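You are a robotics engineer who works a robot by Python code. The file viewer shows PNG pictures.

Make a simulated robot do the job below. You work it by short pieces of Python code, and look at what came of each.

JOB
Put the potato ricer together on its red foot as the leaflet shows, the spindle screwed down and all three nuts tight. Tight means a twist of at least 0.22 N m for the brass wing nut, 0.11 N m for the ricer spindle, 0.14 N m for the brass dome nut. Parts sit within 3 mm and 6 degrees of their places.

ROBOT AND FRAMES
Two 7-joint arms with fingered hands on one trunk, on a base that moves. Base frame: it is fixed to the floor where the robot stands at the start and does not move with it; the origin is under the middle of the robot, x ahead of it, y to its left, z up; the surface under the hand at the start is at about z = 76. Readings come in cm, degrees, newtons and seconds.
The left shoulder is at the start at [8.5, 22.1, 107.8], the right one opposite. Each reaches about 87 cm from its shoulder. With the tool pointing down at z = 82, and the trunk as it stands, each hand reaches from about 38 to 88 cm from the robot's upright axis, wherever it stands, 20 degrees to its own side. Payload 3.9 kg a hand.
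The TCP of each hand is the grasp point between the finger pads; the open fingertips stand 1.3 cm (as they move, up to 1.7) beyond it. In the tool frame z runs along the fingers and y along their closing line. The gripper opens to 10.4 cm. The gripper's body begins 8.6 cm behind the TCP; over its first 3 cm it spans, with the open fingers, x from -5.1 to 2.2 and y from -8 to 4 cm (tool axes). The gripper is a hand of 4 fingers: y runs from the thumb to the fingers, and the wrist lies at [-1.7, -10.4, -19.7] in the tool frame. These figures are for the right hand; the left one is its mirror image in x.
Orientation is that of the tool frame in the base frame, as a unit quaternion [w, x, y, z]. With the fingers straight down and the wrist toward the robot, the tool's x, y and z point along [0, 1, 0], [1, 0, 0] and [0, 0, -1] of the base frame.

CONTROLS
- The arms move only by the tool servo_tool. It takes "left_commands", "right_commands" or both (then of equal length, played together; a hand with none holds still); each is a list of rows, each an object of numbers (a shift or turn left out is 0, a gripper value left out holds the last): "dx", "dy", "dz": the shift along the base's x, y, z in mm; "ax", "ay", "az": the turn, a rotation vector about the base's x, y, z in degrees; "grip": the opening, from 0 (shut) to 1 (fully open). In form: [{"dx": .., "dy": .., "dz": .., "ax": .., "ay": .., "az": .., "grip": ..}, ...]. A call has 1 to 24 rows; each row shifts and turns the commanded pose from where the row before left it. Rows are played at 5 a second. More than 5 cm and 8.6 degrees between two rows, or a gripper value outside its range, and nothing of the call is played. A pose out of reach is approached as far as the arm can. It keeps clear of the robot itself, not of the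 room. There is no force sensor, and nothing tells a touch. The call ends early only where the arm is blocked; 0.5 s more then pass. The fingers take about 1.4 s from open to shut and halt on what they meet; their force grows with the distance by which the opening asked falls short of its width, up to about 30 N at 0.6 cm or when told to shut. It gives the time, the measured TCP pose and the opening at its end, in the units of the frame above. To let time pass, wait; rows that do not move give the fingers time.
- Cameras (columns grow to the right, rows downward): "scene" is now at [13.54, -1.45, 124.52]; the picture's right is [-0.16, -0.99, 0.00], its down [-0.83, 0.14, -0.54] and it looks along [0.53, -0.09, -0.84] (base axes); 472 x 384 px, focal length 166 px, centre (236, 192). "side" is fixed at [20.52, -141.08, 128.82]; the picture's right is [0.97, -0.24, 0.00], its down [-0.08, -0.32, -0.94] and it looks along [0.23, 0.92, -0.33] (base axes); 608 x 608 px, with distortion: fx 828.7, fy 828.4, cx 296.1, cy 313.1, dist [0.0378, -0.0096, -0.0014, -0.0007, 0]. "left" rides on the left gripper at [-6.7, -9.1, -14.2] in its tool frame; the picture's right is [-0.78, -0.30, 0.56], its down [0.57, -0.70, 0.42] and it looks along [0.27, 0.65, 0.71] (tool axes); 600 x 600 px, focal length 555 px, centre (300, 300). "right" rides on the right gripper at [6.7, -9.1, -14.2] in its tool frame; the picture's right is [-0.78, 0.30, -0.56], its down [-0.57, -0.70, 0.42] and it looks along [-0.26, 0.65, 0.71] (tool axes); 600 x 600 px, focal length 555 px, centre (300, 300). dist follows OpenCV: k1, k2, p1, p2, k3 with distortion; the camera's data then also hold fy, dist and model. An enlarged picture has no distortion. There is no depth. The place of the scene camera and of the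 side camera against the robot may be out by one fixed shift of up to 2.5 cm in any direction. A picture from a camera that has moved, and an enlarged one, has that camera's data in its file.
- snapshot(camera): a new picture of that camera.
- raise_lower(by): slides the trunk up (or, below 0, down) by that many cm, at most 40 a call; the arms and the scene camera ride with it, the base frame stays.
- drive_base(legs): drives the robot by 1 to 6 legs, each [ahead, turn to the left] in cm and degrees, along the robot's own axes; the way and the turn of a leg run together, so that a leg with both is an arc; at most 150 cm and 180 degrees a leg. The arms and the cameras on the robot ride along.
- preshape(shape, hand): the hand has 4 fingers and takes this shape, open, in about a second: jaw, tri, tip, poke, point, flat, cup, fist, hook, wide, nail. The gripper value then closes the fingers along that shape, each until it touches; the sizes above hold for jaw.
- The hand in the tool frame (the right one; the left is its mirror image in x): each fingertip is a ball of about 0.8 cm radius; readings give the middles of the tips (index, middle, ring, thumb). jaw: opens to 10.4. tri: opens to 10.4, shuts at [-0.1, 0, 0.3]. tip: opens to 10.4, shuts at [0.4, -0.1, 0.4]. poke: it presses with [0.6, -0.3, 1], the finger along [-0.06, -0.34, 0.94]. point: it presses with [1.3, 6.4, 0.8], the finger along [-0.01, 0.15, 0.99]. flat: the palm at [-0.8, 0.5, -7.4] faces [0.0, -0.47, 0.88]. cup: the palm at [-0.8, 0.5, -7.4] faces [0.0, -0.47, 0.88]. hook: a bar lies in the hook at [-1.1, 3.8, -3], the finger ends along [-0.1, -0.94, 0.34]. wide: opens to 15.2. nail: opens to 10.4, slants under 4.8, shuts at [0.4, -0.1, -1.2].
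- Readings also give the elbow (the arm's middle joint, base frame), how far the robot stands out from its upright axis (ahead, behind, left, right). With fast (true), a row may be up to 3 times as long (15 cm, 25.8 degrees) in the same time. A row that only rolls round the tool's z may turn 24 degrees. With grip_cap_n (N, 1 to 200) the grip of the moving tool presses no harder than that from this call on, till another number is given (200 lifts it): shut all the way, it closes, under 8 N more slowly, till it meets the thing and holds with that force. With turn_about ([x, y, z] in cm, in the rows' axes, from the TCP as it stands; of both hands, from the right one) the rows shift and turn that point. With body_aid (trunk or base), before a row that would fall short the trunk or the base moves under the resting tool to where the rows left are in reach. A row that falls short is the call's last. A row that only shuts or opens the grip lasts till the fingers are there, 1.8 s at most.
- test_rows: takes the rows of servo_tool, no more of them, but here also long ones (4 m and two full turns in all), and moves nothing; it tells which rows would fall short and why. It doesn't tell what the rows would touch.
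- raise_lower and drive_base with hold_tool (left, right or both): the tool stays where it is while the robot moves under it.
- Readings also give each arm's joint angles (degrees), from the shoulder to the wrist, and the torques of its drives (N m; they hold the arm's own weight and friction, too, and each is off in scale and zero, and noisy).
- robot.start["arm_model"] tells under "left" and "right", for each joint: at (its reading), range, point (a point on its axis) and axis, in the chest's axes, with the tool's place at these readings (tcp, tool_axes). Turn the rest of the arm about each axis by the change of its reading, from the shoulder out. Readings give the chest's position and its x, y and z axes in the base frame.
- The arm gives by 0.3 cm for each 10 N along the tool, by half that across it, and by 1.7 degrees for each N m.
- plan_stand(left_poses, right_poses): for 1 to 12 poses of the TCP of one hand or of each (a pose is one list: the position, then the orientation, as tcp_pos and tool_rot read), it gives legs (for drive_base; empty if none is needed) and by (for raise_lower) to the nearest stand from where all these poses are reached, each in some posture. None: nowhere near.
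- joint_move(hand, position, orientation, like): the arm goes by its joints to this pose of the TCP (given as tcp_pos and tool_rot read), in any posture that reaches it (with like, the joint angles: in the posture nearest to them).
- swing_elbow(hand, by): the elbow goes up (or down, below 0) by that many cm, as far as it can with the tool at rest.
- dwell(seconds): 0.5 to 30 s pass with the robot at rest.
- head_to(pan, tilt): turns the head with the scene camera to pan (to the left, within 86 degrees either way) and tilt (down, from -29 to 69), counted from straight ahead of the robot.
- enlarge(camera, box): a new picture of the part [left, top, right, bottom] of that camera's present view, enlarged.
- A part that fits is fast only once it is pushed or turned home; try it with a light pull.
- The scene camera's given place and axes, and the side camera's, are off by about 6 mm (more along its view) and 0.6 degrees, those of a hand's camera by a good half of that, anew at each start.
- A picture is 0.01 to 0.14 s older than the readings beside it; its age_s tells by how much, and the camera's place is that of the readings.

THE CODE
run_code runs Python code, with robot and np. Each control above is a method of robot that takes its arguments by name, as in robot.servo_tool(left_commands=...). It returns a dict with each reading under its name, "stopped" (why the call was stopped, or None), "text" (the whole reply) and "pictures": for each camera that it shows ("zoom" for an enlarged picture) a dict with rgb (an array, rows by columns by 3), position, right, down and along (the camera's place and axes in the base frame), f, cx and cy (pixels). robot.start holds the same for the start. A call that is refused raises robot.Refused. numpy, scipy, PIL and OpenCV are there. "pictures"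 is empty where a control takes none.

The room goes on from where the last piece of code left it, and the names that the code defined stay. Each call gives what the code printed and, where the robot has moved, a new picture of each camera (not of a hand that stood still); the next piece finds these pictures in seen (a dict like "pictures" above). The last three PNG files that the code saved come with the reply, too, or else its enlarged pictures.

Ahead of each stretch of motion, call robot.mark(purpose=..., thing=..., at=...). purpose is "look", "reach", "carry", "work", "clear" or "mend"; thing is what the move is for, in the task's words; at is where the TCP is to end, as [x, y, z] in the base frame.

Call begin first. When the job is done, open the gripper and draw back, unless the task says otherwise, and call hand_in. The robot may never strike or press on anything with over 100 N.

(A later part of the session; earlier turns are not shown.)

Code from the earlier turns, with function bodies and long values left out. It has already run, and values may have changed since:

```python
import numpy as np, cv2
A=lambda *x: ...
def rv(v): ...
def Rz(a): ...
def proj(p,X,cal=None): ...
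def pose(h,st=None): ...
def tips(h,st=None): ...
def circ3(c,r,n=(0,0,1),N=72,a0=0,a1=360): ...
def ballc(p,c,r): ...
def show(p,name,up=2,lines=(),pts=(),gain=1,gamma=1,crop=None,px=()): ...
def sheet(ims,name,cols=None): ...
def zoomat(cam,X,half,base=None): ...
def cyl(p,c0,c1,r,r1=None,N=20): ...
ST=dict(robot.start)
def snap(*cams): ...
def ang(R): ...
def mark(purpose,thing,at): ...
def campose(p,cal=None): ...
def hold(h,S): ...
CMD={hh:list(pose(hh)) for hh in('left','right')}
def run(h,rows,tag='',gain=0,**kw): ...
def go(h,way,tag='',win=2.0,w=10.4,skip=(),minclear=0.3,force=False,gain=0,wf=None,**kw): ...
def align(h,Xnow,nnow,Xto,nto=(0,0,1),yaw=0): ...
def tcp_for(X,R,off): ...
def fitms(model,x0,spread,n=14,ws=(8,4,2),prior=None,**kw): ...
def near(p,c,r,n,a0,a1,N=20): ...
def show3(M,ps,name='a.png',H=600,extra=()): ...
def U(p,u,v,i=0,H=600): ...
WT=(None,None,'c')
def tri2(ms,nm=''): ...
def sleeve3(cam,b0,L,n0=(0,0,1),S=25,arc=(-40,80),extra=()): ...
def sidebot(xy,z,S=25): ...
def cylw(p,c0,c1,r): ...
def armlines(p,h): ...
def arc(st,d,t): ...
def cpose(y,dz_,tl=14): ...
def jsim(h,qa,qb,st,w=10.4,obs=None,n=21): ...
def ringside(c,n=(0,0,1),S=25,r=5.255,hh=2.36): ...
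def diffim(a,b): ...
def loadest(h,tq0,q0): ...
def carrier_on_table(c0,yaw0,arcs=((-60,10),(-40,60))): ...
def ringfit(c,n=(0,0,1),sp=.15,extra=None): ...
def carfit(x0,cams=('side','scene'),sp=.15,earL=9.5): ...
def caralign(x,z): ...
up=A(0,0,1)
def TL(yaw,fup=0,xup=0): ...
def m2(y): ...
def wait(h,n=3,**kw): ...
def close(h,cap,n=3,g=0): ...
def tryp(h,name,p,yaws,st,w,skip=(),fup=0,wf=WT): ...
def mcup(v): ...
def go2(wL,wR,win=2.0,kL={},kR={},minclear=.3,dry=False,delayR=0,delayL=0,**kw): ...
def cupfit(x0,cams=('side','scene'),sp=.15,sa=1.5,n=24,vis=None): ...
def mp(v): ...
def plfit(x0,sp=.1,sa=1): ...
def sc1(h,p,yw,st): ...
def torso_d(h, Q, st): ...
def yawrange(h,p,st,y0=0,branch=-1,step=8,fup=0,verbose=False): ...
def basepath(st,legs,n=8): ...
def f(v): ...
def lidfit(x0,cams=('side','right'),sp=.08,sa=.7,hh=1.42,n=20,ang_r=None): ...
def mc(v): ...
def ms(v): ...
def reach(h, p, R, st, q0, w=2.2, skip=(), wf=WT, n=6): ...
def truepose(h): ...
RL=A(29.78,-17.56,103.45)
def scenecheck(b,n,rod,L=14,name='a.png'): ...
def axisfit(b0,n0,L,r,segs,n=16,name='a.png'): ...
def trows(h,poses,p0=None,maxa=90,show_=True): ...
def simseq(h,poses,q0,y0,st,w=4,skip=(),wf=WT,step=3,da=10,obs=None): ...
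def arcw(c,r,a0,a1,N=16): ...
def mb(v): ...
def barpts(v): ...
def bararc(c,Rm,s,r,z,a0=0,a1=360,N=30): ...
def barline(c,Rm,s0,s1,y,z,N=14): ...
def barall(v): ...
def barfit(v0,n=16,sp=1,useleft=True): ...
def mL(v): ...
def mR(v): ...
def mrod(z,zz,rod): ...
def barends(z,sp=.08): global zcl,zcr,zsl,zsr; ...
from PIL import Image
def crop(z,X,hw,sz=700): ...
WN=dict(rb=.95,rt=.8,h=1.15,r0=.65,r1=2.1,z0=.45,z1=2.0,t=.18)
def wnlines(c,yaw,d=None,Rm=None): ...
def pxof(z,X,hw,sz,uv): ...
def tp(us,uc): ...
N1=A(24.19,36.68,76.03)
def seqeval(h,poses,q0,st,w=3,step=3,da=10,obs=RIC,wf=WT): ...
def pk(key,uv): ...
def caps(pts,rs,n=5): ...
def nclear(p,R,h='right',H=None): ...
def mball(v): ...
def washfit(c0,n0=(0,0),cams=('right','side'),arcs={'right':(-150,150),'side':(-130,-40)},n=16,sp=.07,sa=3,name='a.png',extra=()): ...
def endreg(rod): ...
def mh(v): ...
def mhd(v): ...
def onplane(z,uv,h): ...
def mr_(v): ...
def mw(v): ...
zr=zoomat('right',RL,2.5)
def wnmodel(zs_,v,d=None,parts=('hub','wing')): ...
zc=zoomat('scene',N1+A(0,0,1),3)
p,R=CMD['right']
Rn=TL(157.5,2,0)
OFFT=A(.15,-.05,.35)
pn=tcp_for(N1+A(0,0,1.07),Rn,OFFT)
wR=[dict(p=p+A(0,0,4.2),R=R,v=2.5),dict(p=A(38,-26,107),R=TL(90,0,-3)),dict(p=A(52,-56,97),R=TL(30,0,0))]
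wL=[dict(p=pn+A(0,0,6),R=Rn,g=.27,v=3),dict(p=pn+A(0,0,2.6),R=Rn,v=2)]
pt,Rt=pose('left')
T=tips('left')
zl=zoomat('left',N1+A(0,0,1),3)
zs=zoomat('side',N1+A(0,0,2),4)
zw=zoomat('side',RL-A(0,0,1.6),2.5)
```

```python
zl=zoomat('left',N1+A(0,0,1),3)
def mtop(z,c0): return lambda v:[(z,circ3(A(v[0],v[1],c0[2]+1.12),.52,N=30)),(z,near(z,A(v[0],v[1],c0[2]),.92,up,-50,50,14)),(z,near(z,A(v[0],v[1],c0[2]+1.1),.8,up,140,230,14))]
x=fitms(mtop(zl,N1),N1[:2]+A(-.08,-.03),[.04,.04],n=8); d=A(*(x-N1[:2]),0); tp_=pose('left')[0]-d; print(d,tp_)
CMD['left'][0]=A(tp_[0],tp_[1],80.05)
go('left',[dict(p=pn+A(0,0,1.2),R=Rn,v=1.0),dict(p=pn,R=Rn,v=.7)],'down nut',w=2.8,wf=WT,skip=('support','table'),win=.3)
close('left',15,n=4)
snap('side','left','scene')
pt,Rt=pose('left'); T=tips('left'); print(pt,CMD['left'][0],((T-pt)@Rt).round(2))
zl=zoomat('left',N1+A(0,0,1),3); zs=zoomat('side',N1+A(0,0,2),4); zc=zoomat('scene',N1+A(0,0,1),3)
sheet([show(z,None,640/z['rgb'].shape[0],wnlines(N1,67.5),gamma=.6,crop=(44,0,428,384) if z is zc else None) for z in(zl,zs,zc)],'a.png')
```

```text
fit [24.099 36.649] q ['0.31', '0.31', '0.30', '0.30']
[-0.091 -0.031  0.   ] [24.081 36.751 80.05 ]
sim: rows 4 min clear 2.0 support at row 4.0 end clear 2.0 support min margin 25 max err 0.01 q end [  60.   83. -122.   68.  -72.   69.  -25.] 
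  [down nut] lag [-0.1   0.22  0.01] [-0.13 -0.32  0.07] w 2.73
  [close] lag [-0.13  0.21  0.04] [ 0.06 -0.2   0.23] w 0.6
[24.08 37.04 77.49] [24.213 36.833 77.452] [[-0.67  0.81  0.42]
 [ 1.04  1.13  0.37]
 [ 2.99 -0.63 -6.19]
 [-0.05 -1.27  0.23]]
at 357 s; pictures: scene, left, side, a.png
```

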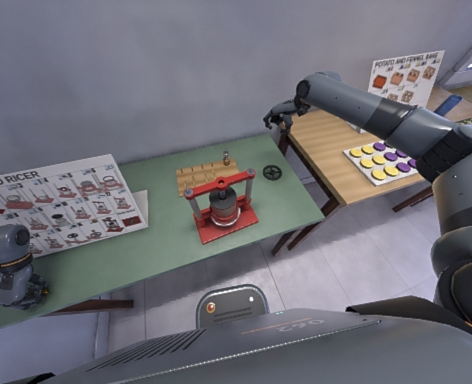

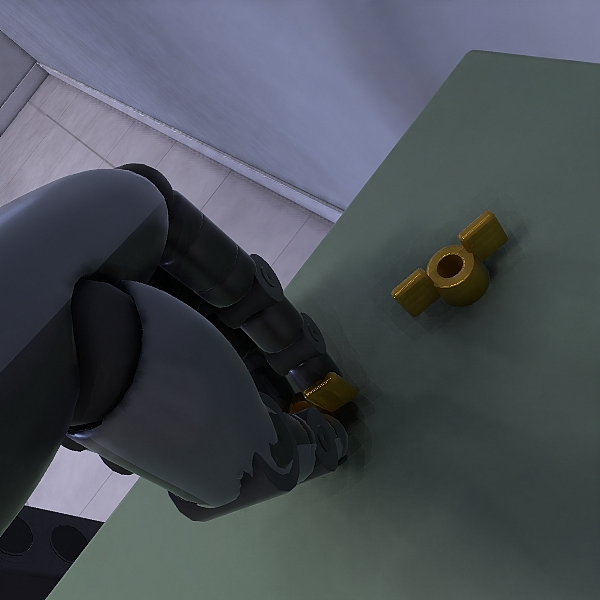

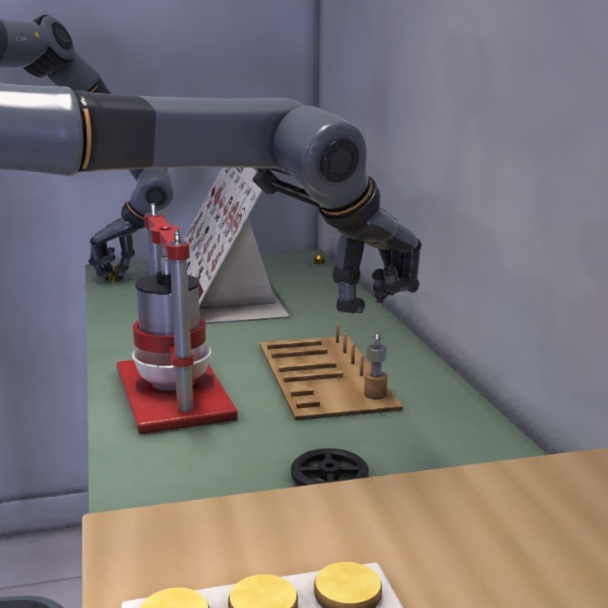

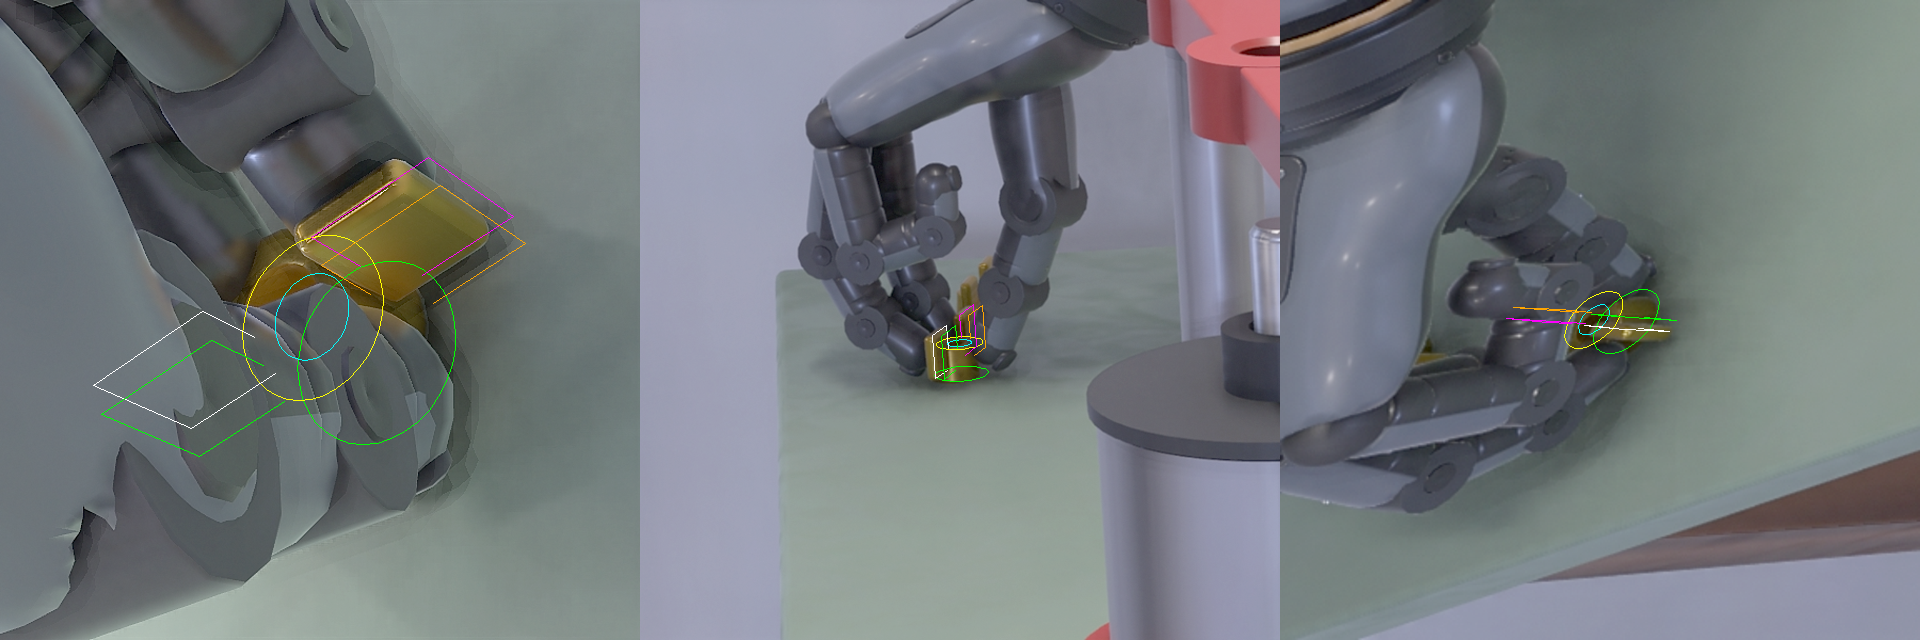

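```python
mark('carry','brass wing nut',[29.8,-17.6,105.3])
run('left',[dict(dz=3),dict(dz=7),dict(dz=10),dict(dz=10)],'lift nut')
snap('side','left','scene')
pt,Rt=pose('left'); T=tips('left'); print(pt,((T-pt)@Rt).round(2))
c0=pt+Rt@A(.35,0,1.42); print(c0)
zl=zoomat('left',c0+A(0,0,1),3); zs=zoomat('side',c0+A(0,0,1),4); zc=zoomat('scene',c0+A(0,0,1),3)
sheet([show(z,None,640/z['rgb'].shape[0],wnlines(c0,67.5),gamma=.6,crop=(44,0,428,384) if z is zc else None) for z in(zl,zs,zc)],'a.png')
trows.y0['left']=157.5
for y0,y1 in((250,-110),(280,-80),(300,-60),(270,-45)):
    trows('left',[((24.2,36.7,92),165),((27,8,107),(157+y0)/2),((29.78,-17.56,106),y0),((29.78,-17.56,104.8),y0),((29.78,-17.56,104.8),y1)],maxa=45)
```

```text
[lift nut] lag [-0.24  0.13  0.11] [-0.03 -0.26  0.07] w 0.61
[23.97 36.96 80.56] [[-0.67  0.81  0.42]
 [ 1.04  1.13  0.37]
 [ 2.99 -0.45 -6.33]
 [-0.05 -1.27  0.23]]
[23.797 36.655 79.14 ]
13 [0, 1, 2, 2, 3, 4, 4, 4, 4, 4, 4, 4, 4] left hand would fall short: row 13 (row 13: joint 7 at its end (1 is at the shoulder); short by 0.1 cm and 47.0 degrees; another posture of the arm reaches the last pose; with body_aid the robot looks for a place from which the rows are in reach)
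14 [0, 1, 1, 2, 2, 3, 4, 4, 4, 4, 4, 4, 4, 4] left hand would fall short: row 14 (row 14: joint 7 at its end (1 is at the shoulder); short by 0.1 cm and 17.0 degrees; another posture of the arm reaches the last pose; with body_aid the robot looks for a place from which the rows are in reach)
14 [0, 1, 1, 2, 2, 3, 4, 4, 4, 4, 4, 4, 4, 4] every row is in reach
13 [0, 1, 1, 2, 2, 3, 4, 4, 4, 4, 4, 4, 4] every row is in reach
at 358 s; pictures: scene, left, side, a.png
```

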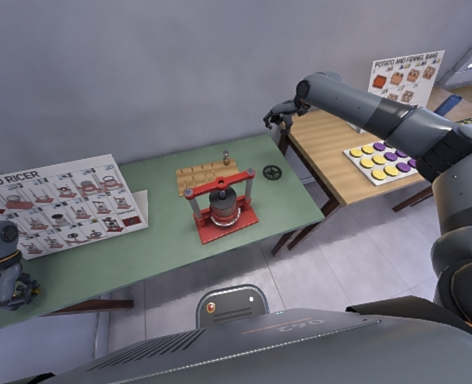

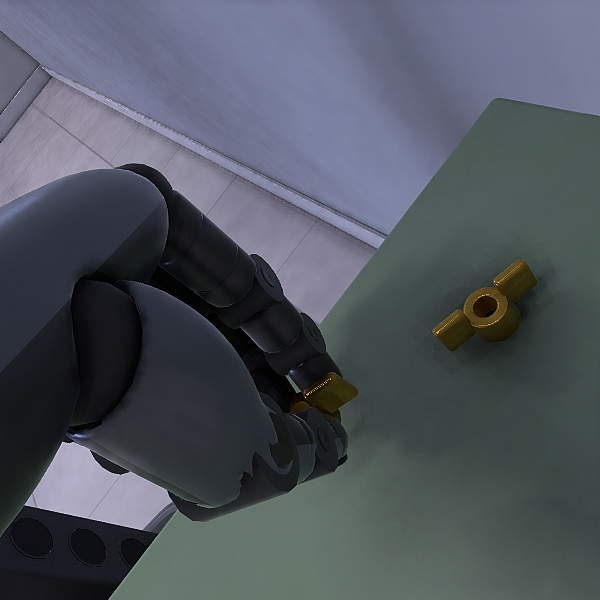

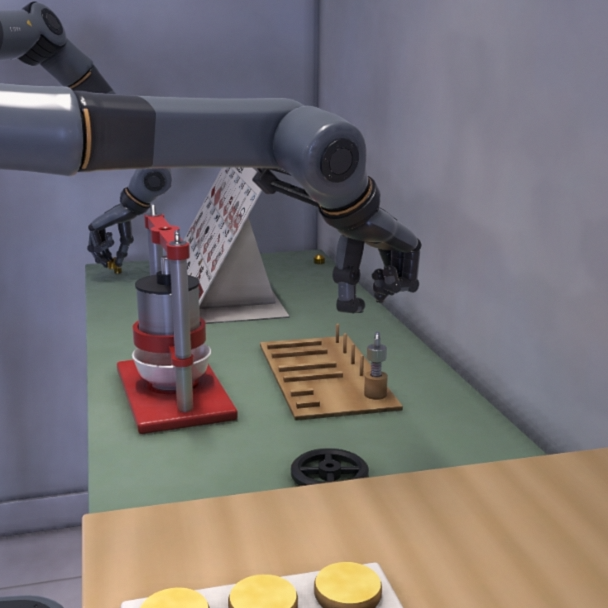

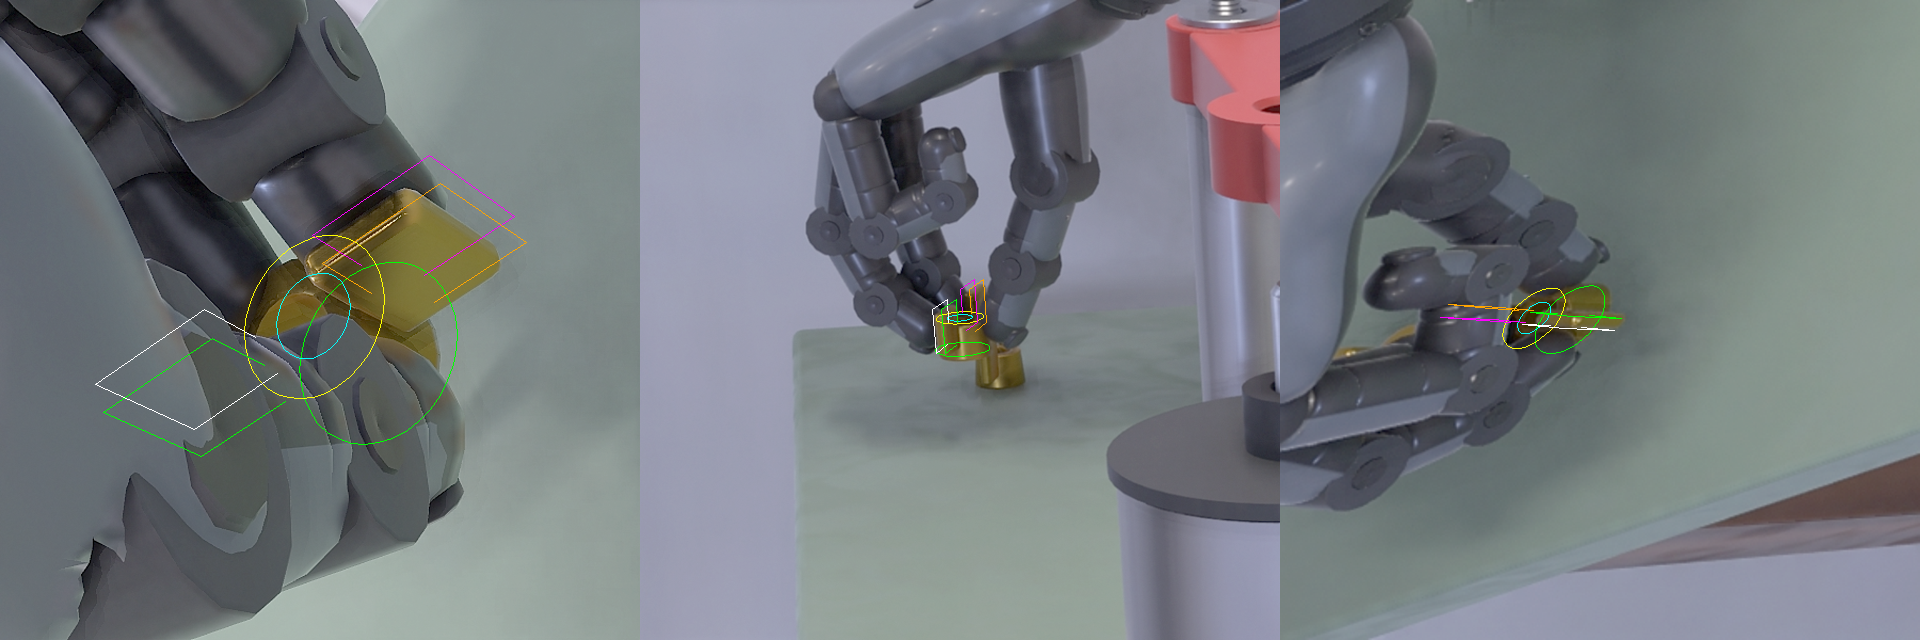

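```python
NOFF=A(.45,-.22,1.45)
p,R=CMD['left']; R1=TL(295,2,0); p1=tcp_for(RL+A(0,0,.7),R1,NOFF); print(p1)
hold('left',[[*(c0+A(0,0,1)),2.0]])
way=[dict(p=p+A(.3,-1.5,9),R=TL(168,2,0)),dict(p=A(27,12,105),R=TL(222,2,0)),dict(p=p1+A(-.3,4,2.2),R=TL(285,2,0)),dict(p=p1,R=R1,v=1.5)]
go('left',way,'nut to rod',w=1,wf=WT,skip=('support','rodL','bar'))
snap('side','left','scene','right')
pt,Rt=pose('left'); c0=pt+Rt@NOFF; print(c0,ST['left_joint angles'])
zl=zoomat('left',c0+A(0,0,.3),3); zs=zoomat('side',c0+A(0,0,.5),3); zc=zoomat('scene',c0+A(0,0,.5),3)
sheet([show(z,None,640/z['rgb'].shape[0],wnlines(c0,205)+[circ3(RL,.3)],gamma=.6,crop=(44,0,428,384) if z is zc else None) for z in(zl,zs,zc)],'a.png')
```

```text
[ 29.444 -17.904 105.607]
sim: rows 23 min clear 2.4 support at row 1.0 end clear 4.5 lL min margin 0 max err 0.00 q end [ 131.   75. -139.  128.  -63.   15.  172.]  held: rodL -0.3@23.0, bar 1.5@23.0, table 2.6@0.5
  [nut to rod] lag [0.11 0.2  0.12] [ 0.18  0.25 -0.04] w 0.64
[ 29.88  -17.352 104.273] [129.8, 76.2, -136.8, 127.5, -63.8, 16.8, 172.0]
at 363 s; pictures: scene, left, side, a.png
```

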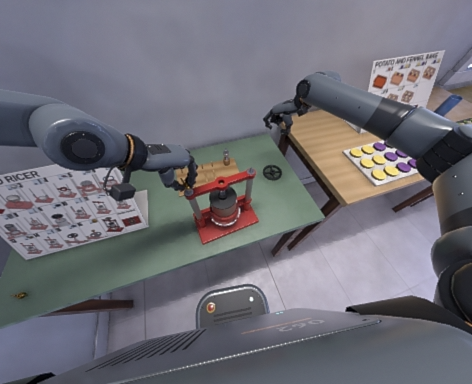

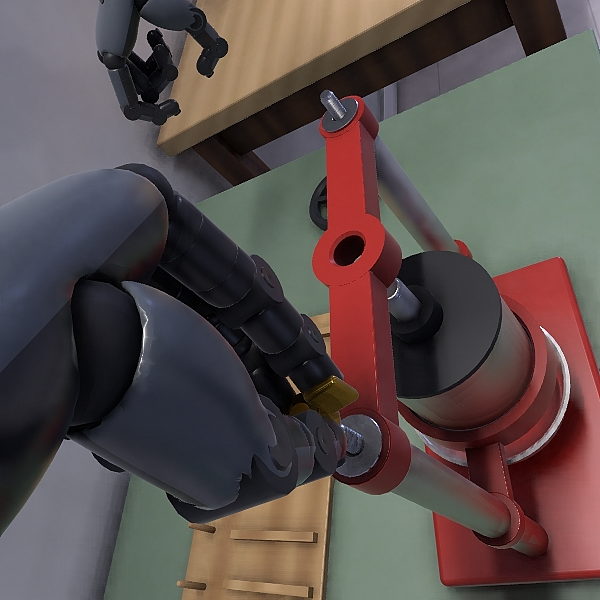

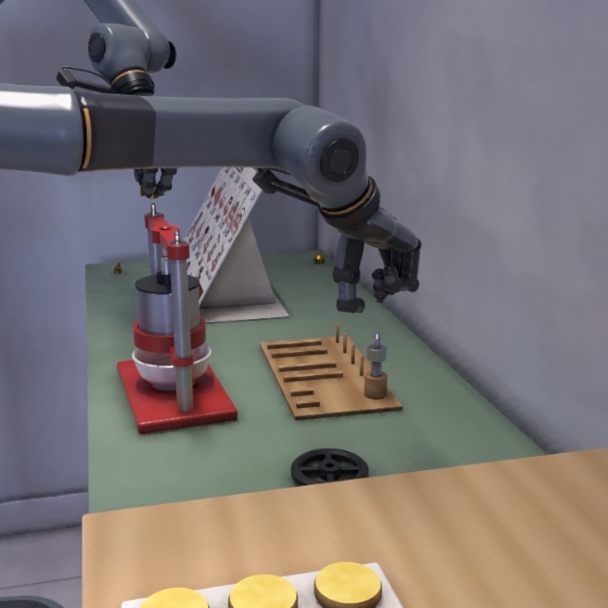

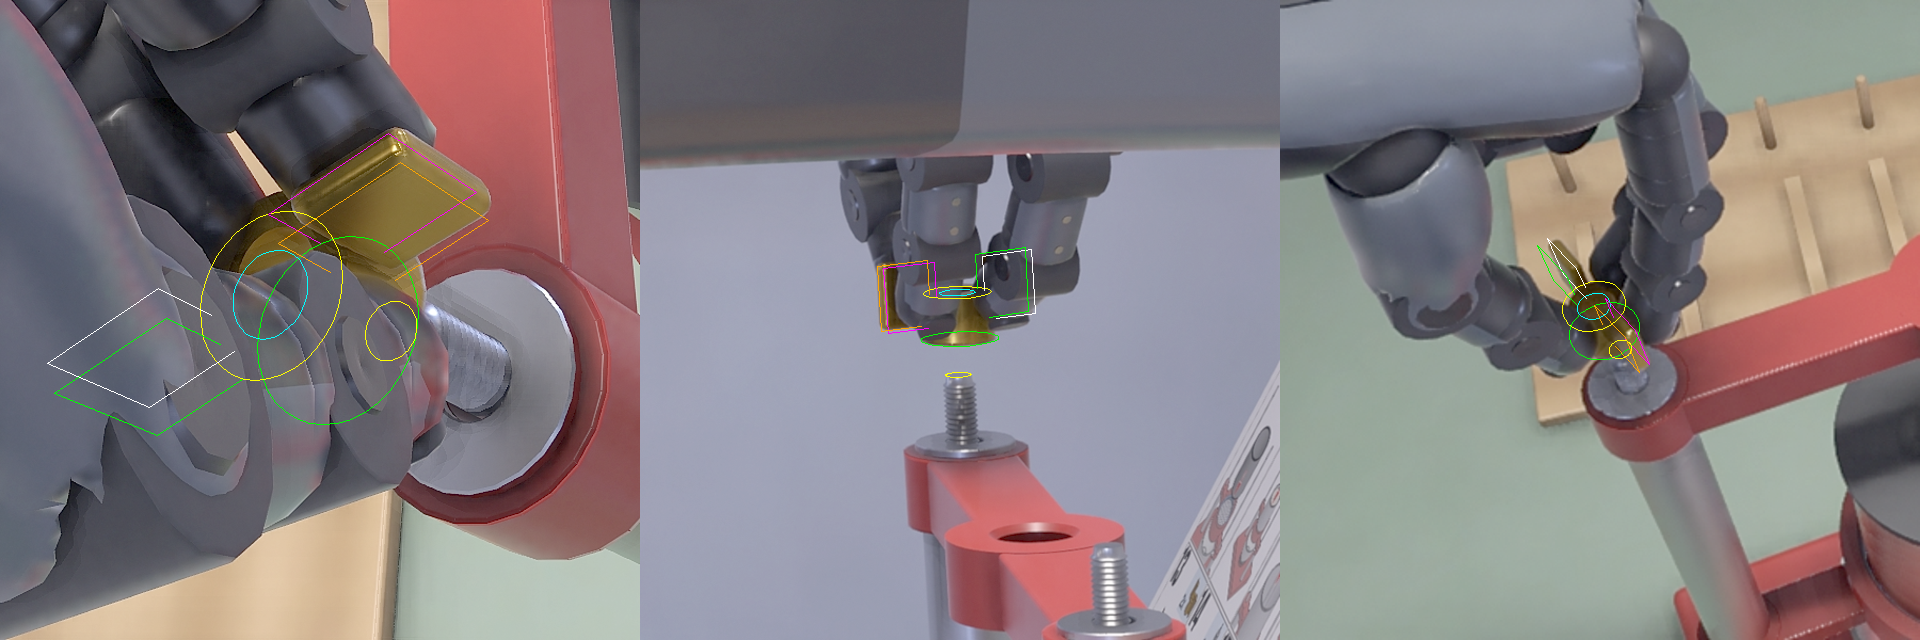

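```python
def wfit(z,rod,n=8):
    c=A(rod[0],rod[1],101.81)
    def m(v):
        cc=A(v[0],v[1],101.81); return [(z,l) for l in cyl(z,cc+A(0,0,.15),cc+A(0,0,.9),.39)]+[(z,near(z,cc,1.17,up,-100,100,30))]
    x=fitms(m,rod[:2],[.1,.1],n=n); return A(*(x-rod[:2]),0),m(x)
zl=zoomat('left',c0,3.2); zs=zoomat('side',c0,3); zc=zoomat('scene',c0,3)
dl,Ml=wfit(zl,RL,14); dc,Mc=wfit(zc,RL); print(dl,dc)
def nutedges(z,c,Rm,which):
    d=WN
    def ln(a,b,N=8): return c+np.linspace(A(*a),A(*b),N)@Rm.T
    cam=campose(z)[0]; vl=(cam-c)@Rm; sy=np.sign(vl[1]); n=Rm[:,2]; M=[]
    for w in which:
        if w[0]=='base': M.append(near(z,c+n*.02,d['rb']-.02,n,w[1],w[2],12))
        if w[0]=='toprim': M.append(near(z,c+n*(d['h']-.02),d['rt'],n,w[1],w[2],12))
        if w[0]=='top': s=w[1]; M.append(ln((s*(d['r0']+.25),-sy*.11,d['z1']-.03),(s*(d['r1']-.25),-sy*.11,d['z1']-.03)))
        if w[0]=='bot': s=w[1]; M.append(ln((s*(d['rb']+.25),sy*.11,d['z0']+.03),(s*(d['r1']-.25),sy*.11,d['z0']+.03)))
        if w[0]=='out':
            s=w[1]; ax=c+Rm@A(s*(d['r1']-.15),0,0); Ls=cyl(z,ax+n*(d['z0']+.25),ax+n*(d['z1']-.25),.16,N=8); cu=proj(z,c+n*1.2)
            M.append(max(Ls,key=lambda L:np.linalg.norm(proj(z,L).mean(0)-cu))) if len(w)<3 else M.extend(Ls)
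    return [(z,m) for m in M]
def nutpose(v): return A(*v[:3]),rv(A(v[4],v[5],0))@Rz(v[3])
def mn(v):
    c,Rm=nutpose(v)
    return nutedges(zs,c,Rm,[('base',-55,55),('out',1)])+nutedges(zl,c+dl,Rm,[('top',1),('bot',1),('out',1),('toprim',170,230),('base',-80,-55)])+nutedges(zc,c+dc,Rm,[('out',1,2),('top',-1),('toprim',60,120),('base',10,60)])
x=fitms(mn,[*c0,205,0,0],[.08,.08,.06,2,1.5,1.5],n=24,prior=[1,1,1,20,10,10]); c,Rm=nutpose(x); print('nut-rod',c-RL,Rm[:,2])
sheet([show(z,None,660/z['rgb'].shape[0],[m[1] for m in mn(x)+Ml+Mc if m[0] is z],gamma=.6,crop=(44,0,428,384) if z is zc else None) for z in(zl,zs,zc)],'a.png')
```

```text
fit [ 29.805 -17.554] q ['0.47', '0.46', '0.44', '0.44']
  fit [ 29.8   -17.505] q ['0.54', '0.54', '0.54', '0.54']
[0.025 0.006 0.   ] [0.02  0.055 0.   ]
  fit [ 30.124 -17.346 104.362 204.125   5.686  -5.834] q ['0.40', '0.39', '0.39', '0.38']
nut-rod [0.344 0.214 0.912] [-0.101 -0.099  0.99 ]
at 363 s; pictures: a.png
```

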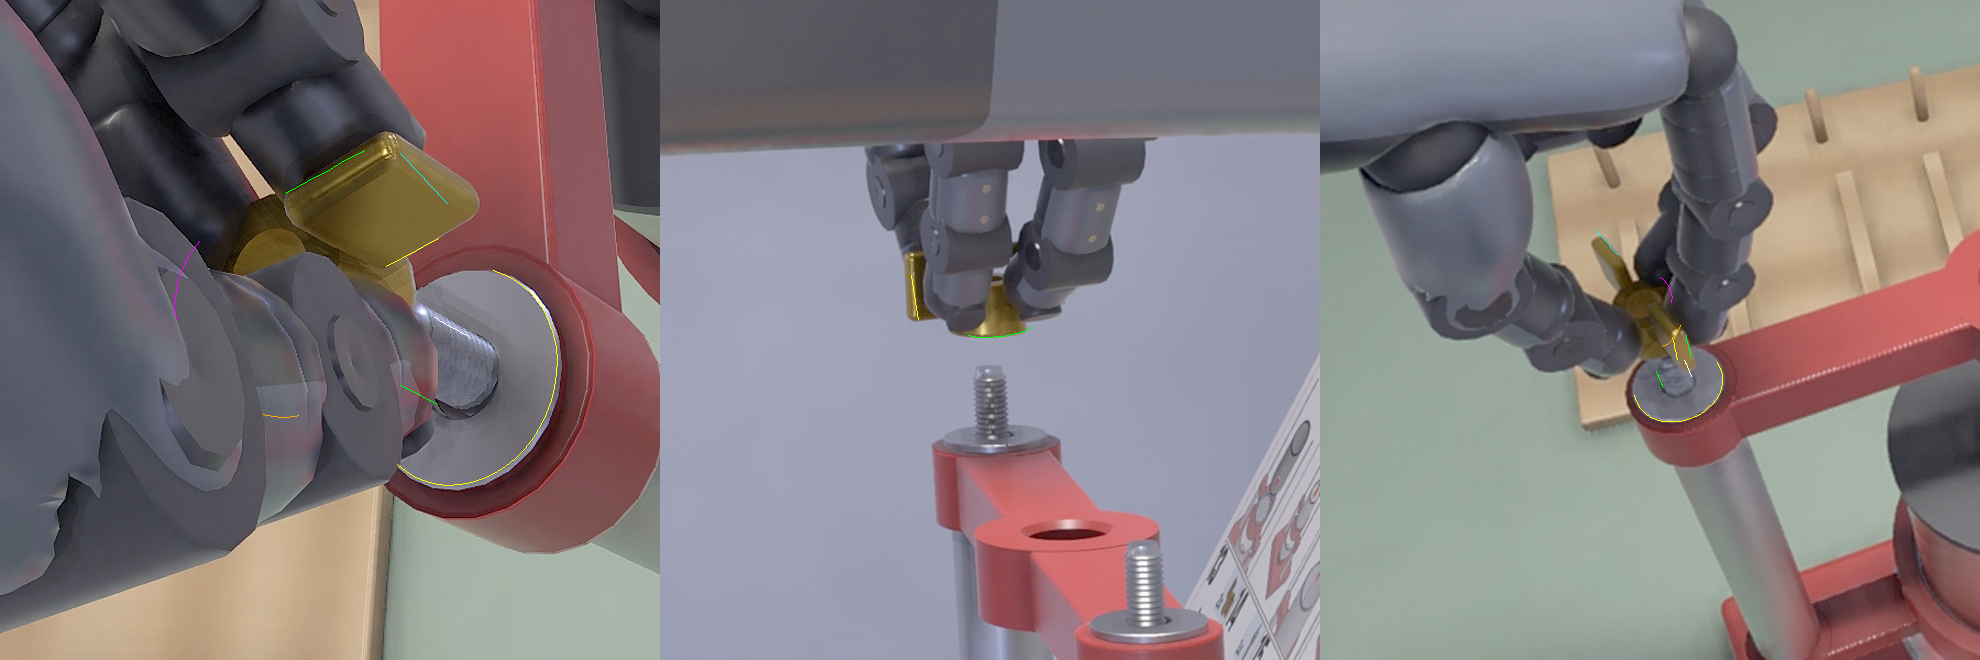

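```python
import cv2
from scipy.optimize import minimize, least_squares
from scipy.spatial import ConvexHull
def brass(z,thr=.42):
    im=cv2.GaussianBlur(z['rgb'].astype(np.float32),(0,0),.8); R_,G_,B_=im[...,0],im[...,1],im[...,2]
    s=(np.minimum(R_,G_*1.25)-B_)/(np.maximum(R_,G_)+8); m=(s>thr)&(G_>.5*R_)
    return cv2.morphologyEx(m.astype(np.uint8),cv2.MORPH_OPEN,np.ones((3,3),np.uint8))
def fib(n): i=np.arange(n)+.5; ph=np.arccos(1-2*i/n); th=np.pi*(1+5**.5)*i; return np.c_[np.cos(th)*np.sin(ph),np.sin(th)*np.sin(ph),np.cos(ph)]
def wnparts(d=None):
    d=d or WN; t=np.linspace(0,2*np.pi,32,endpoint=False); S=fib(40)*d['t']
    hub=np.r_[np.c_[d['rb']*np.cos(t),d['rb']*np.sin(t),0*t+.02],np.c_[d['rt']*np.cos(t),d['rt']*np.sin(t),0*t+d['h']-.02]]
    W=[np.concatenate([S+A(s*x,0,z) for x in(d['r0']+d['t'],d['r1']-d['t']) for z in(d['z0']+d['t'],d['z1']-d['t'])]) for s in(1,-1)]
    return [hub]+W
def hulls(z,parts,c,Rm):
    out=[]
    for P in parts:
        u=proj(z,c+P@Rm.T); out.append(ConvexHull(u))
    return out
def sdh(H,U): return np.min([(U@h.equations[:,:2].T+h.equations[:,2]).max(1) for h in H],0)
def silfit(views,parts,x0,spread,posef,prior,n=10,thr=.42,rad=2.8,name='a.png',cz=1.0,show_=True,tau=.035):
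    """views: list of (picture, shift)"""
    B=[]
    c0,R0=posef(x0)
    for z,sh in views:
        m=brass(z,thr); cs,_=cv2.findContours(m,cv2.RETR_EXTERNAL,cv2.CHAIN_APPROX_NONE); sc=z['f']/((c0-campose(z)[0])@campose(z)[1][:,2])
        U=np.concatenate([k[:,0,:] for k in cs if len(k)>12] or [np.zeros((0,2))]).astype(float); uc=proj(z,c0+sh+A(0,0,cz))
        U=U[np.linalg.norm(U-uc,axis=1)<rad*sc*1.15]; U=U[::max(1,len(U)//150)]+SILOFF; B.append((U,sc))
    def res(v,tau):
        c,Rm=posef(v); r=[]
        for (z,sh),(U,sc) in zip(views,B):
            if len(U)==0: continue
            sd=(sdh(hulls(z,parts,c+sh,Rm),U)+.5)/sc
            r.append(np.where(sd>0,np.minimum(sd,.1+sd*.2),tau*np.tanh(sd/tau))/tau*np.sqrt(100/max(len(U),60)))
        r.append((np.asarray(v)-x0)/np.asarray(prior)); return np.concatenate(r)
    rs=np.random.RandomState(1); out=[]; x0=np.array(x0,float)
    for i in range(n):
        v=x0+(i>0)*rs.randn(len(x0))*spread
        for t in(tau*3,tau): v=least_squares(res,v,args=(t,),x_scale=spread,diff_step=None,max_nfev=25).x
        out.append(((res(v,tau)**2).sum(),v))
    out.sort(key=lambda t:t[0]); v=out[0][1]; print('  sil',v.round(2),['%.0f'%o[0] for o in out[:5]])
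    if show_:
        c,Rm=posef(v); ims=[]
        for (z,sh),(U,sc) in zip(views,B):
            uc=proj(z,c+sh+A(0,0,cz-.4)); hw=rad*sc*1.15; k=600/(2*hw); Mx=np.array([[k,0,300-k*uc[0]],[0,k,300-k*uc[1]]])
            im=cv2.warpAffine((255*(z['rgb']/255.)**.6).astype(np.uint8),Mx,(600,600),flags=cv2.INTER_CUBIC)
            for h in hulls(z,parts,c+sh,Rm): cv2.polylines(im,[(((h.points[h.vertices]-SILOFF)*k+Mx[:,2])*8).astype(np.int32)],True,(0,255,0),1,cv2.LINE_AA,3)
            for u in (U-SILOFF)*k+Mx[:,2]: cv2.circle(im,(int(u[0]),int(u[1])),1,(255,0,0),-1)
            ims.append(Image.fromarray(im))
        sheet(ims,name)
    return v
SILOFF=0.5
WP=wnparts()
x=silfit([(zl,dl),(zs,A(0,0,0)),(zc,dc)],WP,[*c0,205,0,0],A(.1,.1,.06,3,2,2),nutpose,[.5,.5,.5,10,3,3]); c,Rm=nutpose(x); print('nut-rod',c-RL,np.degrees(Rm[:2,2]))
```

```text
sil [ 29.72 -17.4  104.38 202.43   5.16   1.63] ['668', '668', '668', '668', '668']
nut-rod [-0.058  0.162  0.931] [ 1.631 -5.155]
at 363 s; pictures: a.png
```

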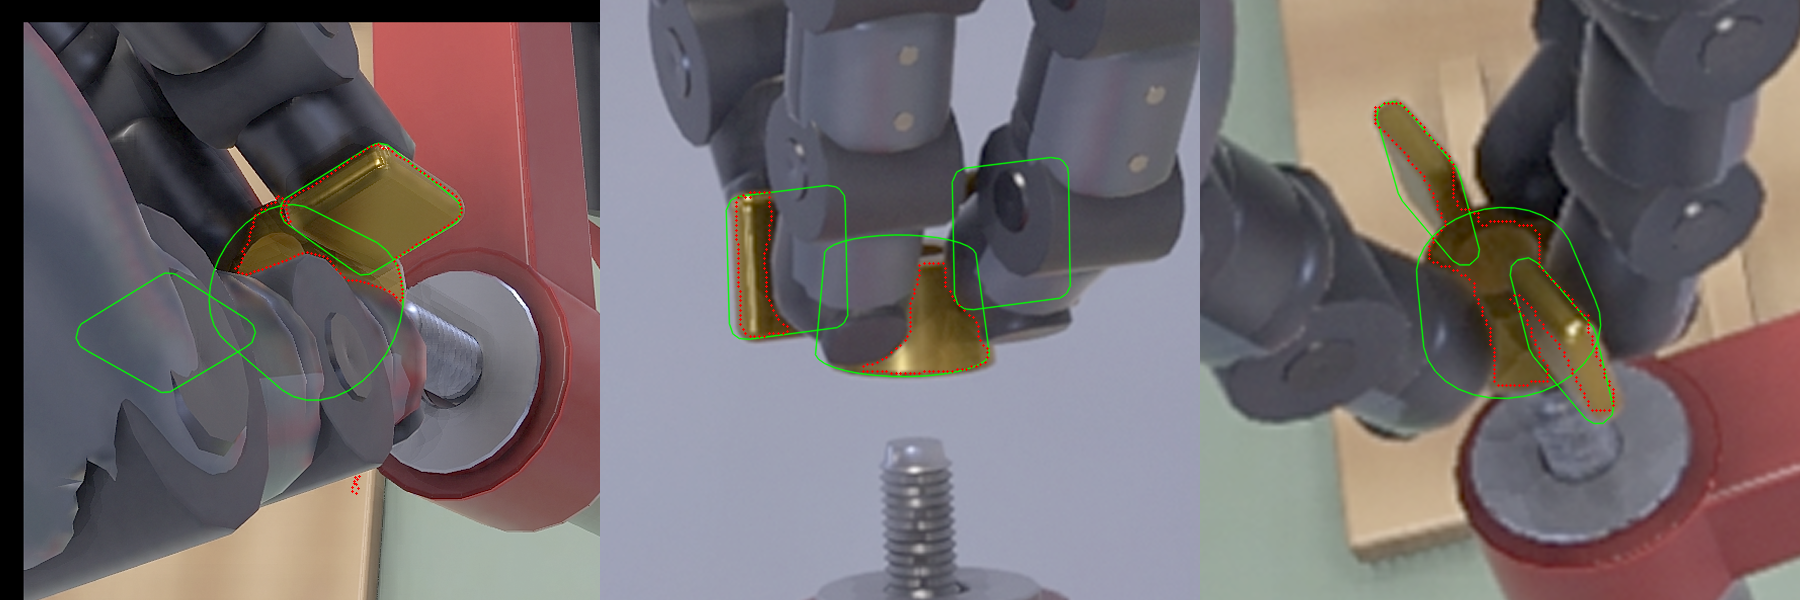

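```python
THR={'side':.12,'scene':.37,'left':.33,'right':.33}
def brass(z,thr=None):
    im=cv2.GaussianBlur(z['rgb'].astype(np.float32),(0,0),.6); R_,G_,B_=im[...,0],im[...,1],im[...,2]
    s=(np.minimum(R_,G_*1.25)-B_)/(np.maximum(R_,G_)+8); t=THR[z['cam']]
    weak=((s>t)&(G_>.55*R_)).astype(np.uint8); strong=((s>.5)&(G_>.55*R_)).astype(np.uint8)
    weak&=cv2.dilate(strong,np.ones((9,9),np.uint8))
    return cv2.morphologyEx(weak,cv2.MORPH_OPEN,np.ones((2,2),np.uint8),anchor=(0,0)) if False else weak
x=silfit([(zl,dl),(zs,A(0,0,0)),(zc,dc)],WP,[*c0,205,0,0],A(.1,.1,.06,3,2,2),nutpose,[.5,.5,.5,10,3,3]); c,Rm=nutpose(x); print('nut-rod',c-RL,np.degrees(Rm[:2,2]))
```

```text
sil [ 29.73 -17.35 104.41 203.77   8.46   2.31] ['607', '607', '607', '607', '607']
nut-rod [-0.047  0.207  0.959] [ 2.297 -8.427]
at 363 s; pictures: a.png
```

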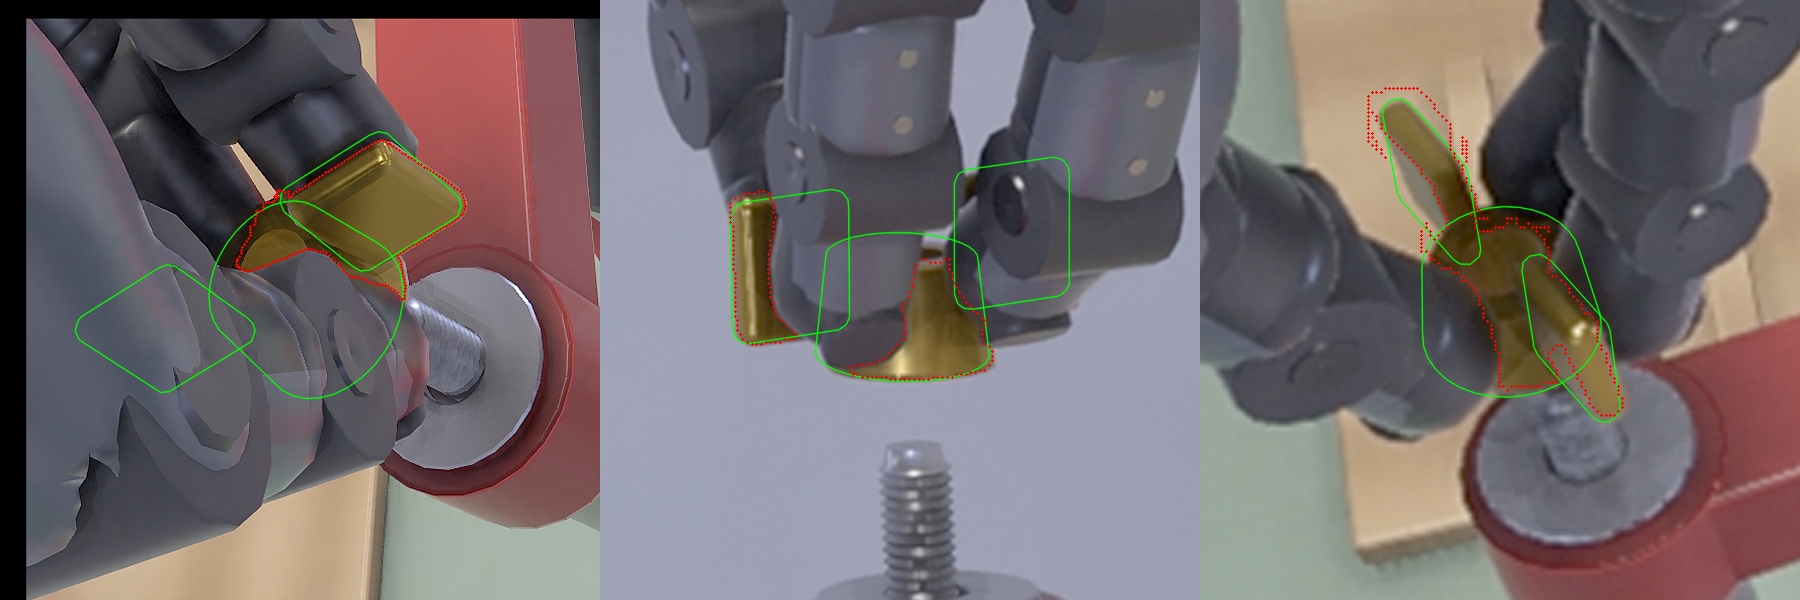

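```python
THR['scene']=.46
x=silfit([(zl,dl),(zs,A(0,0,0)),(zc,dc)],WP,[*c0,205,0,0],A(.1,.1,.06,3,2,2),nutpose,[.5,.5,.5,10,3,3]); c,Rm=nutpose(x); print('nut-rod',c-RL,np.degrees(Rm[:2,2]))
x2=silfit([(zl,dl),(zs,A(0,0,0))],WP,[*c0,205,0,0],A(.1,.1,.06,3,2,2),nutpose,[.5,.5,.5,10,3,3],show_=False)
x3=silfit([(zl,dl),(zs,A(0,0,0)),(zc,dc)],WP,[*c0,205,0,0],A(.1,.1,.06,3,.01,.01),nutpose,[.5,.5,.5,10,.01,.01],name='b.png')
```

```text
sil [ 29.74 -17.48 104.35 201.78   2.71   1.26] ['240', '240', '240', '240', '240']
nut-rod [-0.044  0.082  0.9  ] [ 1.26  -2.713]
  sil [ 29.74 -17.52 104.35 199.65   3.01   1.39] ['142', '142', '142', '142', '142']
  sil [ 29.76 -17.55 104.34 201.39   0.     0.  ] ['275', '275', '275', '275', '275']
at 363 s; pictures: a.png, b.png
```

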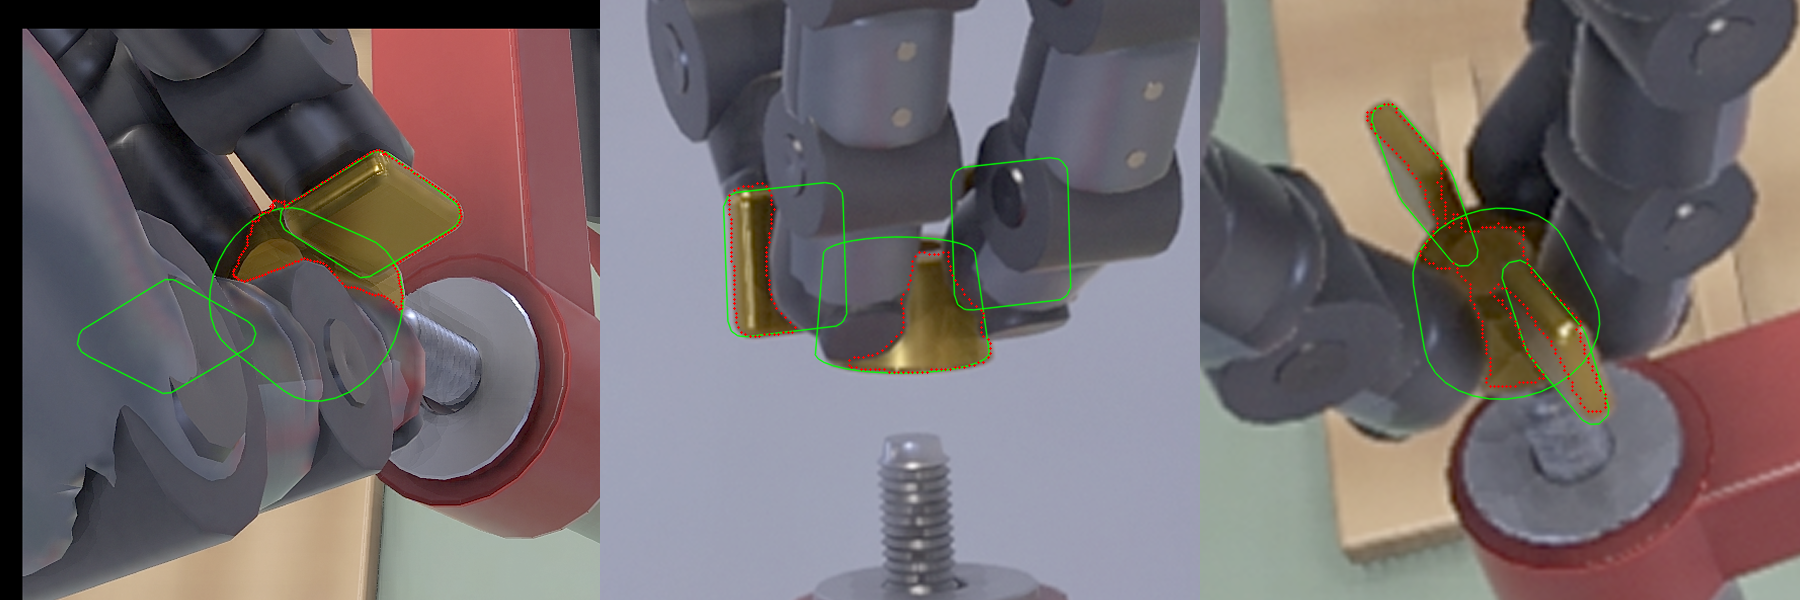

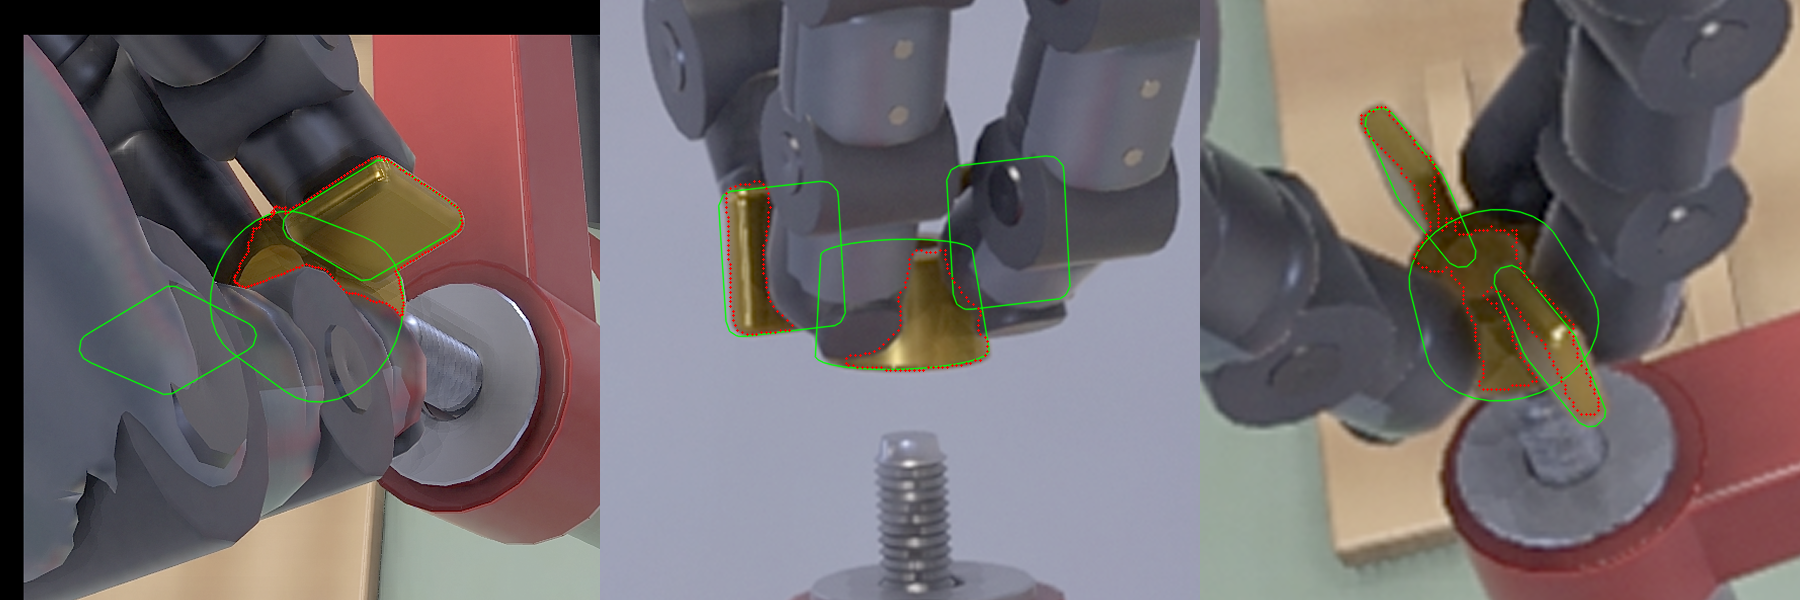

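```python
p1,R1=align('left',c,Rm[:,2],RL+A(0,0,.35),yaw=-3); p,R=CMD['left']; print(p1-p,ang(R1@R.T))
mark('carry','brass wing nut',p1-A(0,0,.7))
d=(p1-p)*10; a=ang(R1@R.T)
run('left',[dict(dx=d[0]*.6,dy=d[1]*.6,dz=d[2]*.5,ax=a[0]*.6,ay=a[1]*.6,az=a[2]*.6),dict(dx=d[0]*.4,dy=d[1]*.4,dz=d[2]*.5,ax=a[0]*.4,ay=a[1]*.4,az=a[2]*.4),dict(dz=-2),dict(dz=-2),dict(dz=-1.5),dict(dz=-1.5)],'nut on tip')
def nutlook(rod,z,yaw,cams=('left','side','scene'),free=True,name='a.png',n=8,sp=(.08,.08,.08,4,1.5,1.5)):
    snap(*cams); c0=A(rod[0],rod[1],z); V=[]
    for k in cams:
        zz=zoomat(k,c0+A(0,0,.3),3.2); sh=A(0,0,0)
        if k=='left': sh=wfit(zz,rod,10)[0]
        if k=='scene': sh=A(.02,.05,0) if rod[1]>-25 else A(0,0,0)
        V.append((zz,sh))
    pr=[.5,.5,.5,15,3,3] if free else [.02,.02,.5,15,.1,.1]
    x=silfit(V,WP,[*c0,yaw,0,0],np.minimum(A(*sp),pr),nutpose,pr,name=name,n=n); c,Rm=nutpose(x)
    print('nut-rod',(c-rod).round(2),'z %.2f yaw %.1f tilt'%(c[2],x[3]),np.degrees(Rm[:2,2]).round(1),'| TCP',CMD['left'][0].round(2),'tips',((tips('left')-pose('left')[0])@pose('left')[1])[[0,1,3]].round(2).tolist()); return x
x=nutlook(RL,103.15,199)
```

```text
[-0.002 -0.005 -0.538] [-2.747 -1.189 -2.999]
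  [nut on tip] lag [-0.13  0.19  0.2 ] [0.08 0.05 0.03] w 0.64
  fit [ 29.83  -17.532] q ['0.26', '0.26', '0.26', '0.26']
  sil [ 29.77 -17.64 103.1  199.84   2.64  -1.86] ['265', '265', '265', '265', '265']
nut-rod [-0.01 -0.08 -0.35] z 103.10 yaw 199.8 tilt [-1.9 -2.6] | TCP [ 29.44 -17.91 104.37] tips [[-0.77, 0.7, 0.4], [1.06, 1.07, 0.26], [-0.04, -1.28, 0.23]]
at 365 s; pictures: scene, left, side, a.png
```

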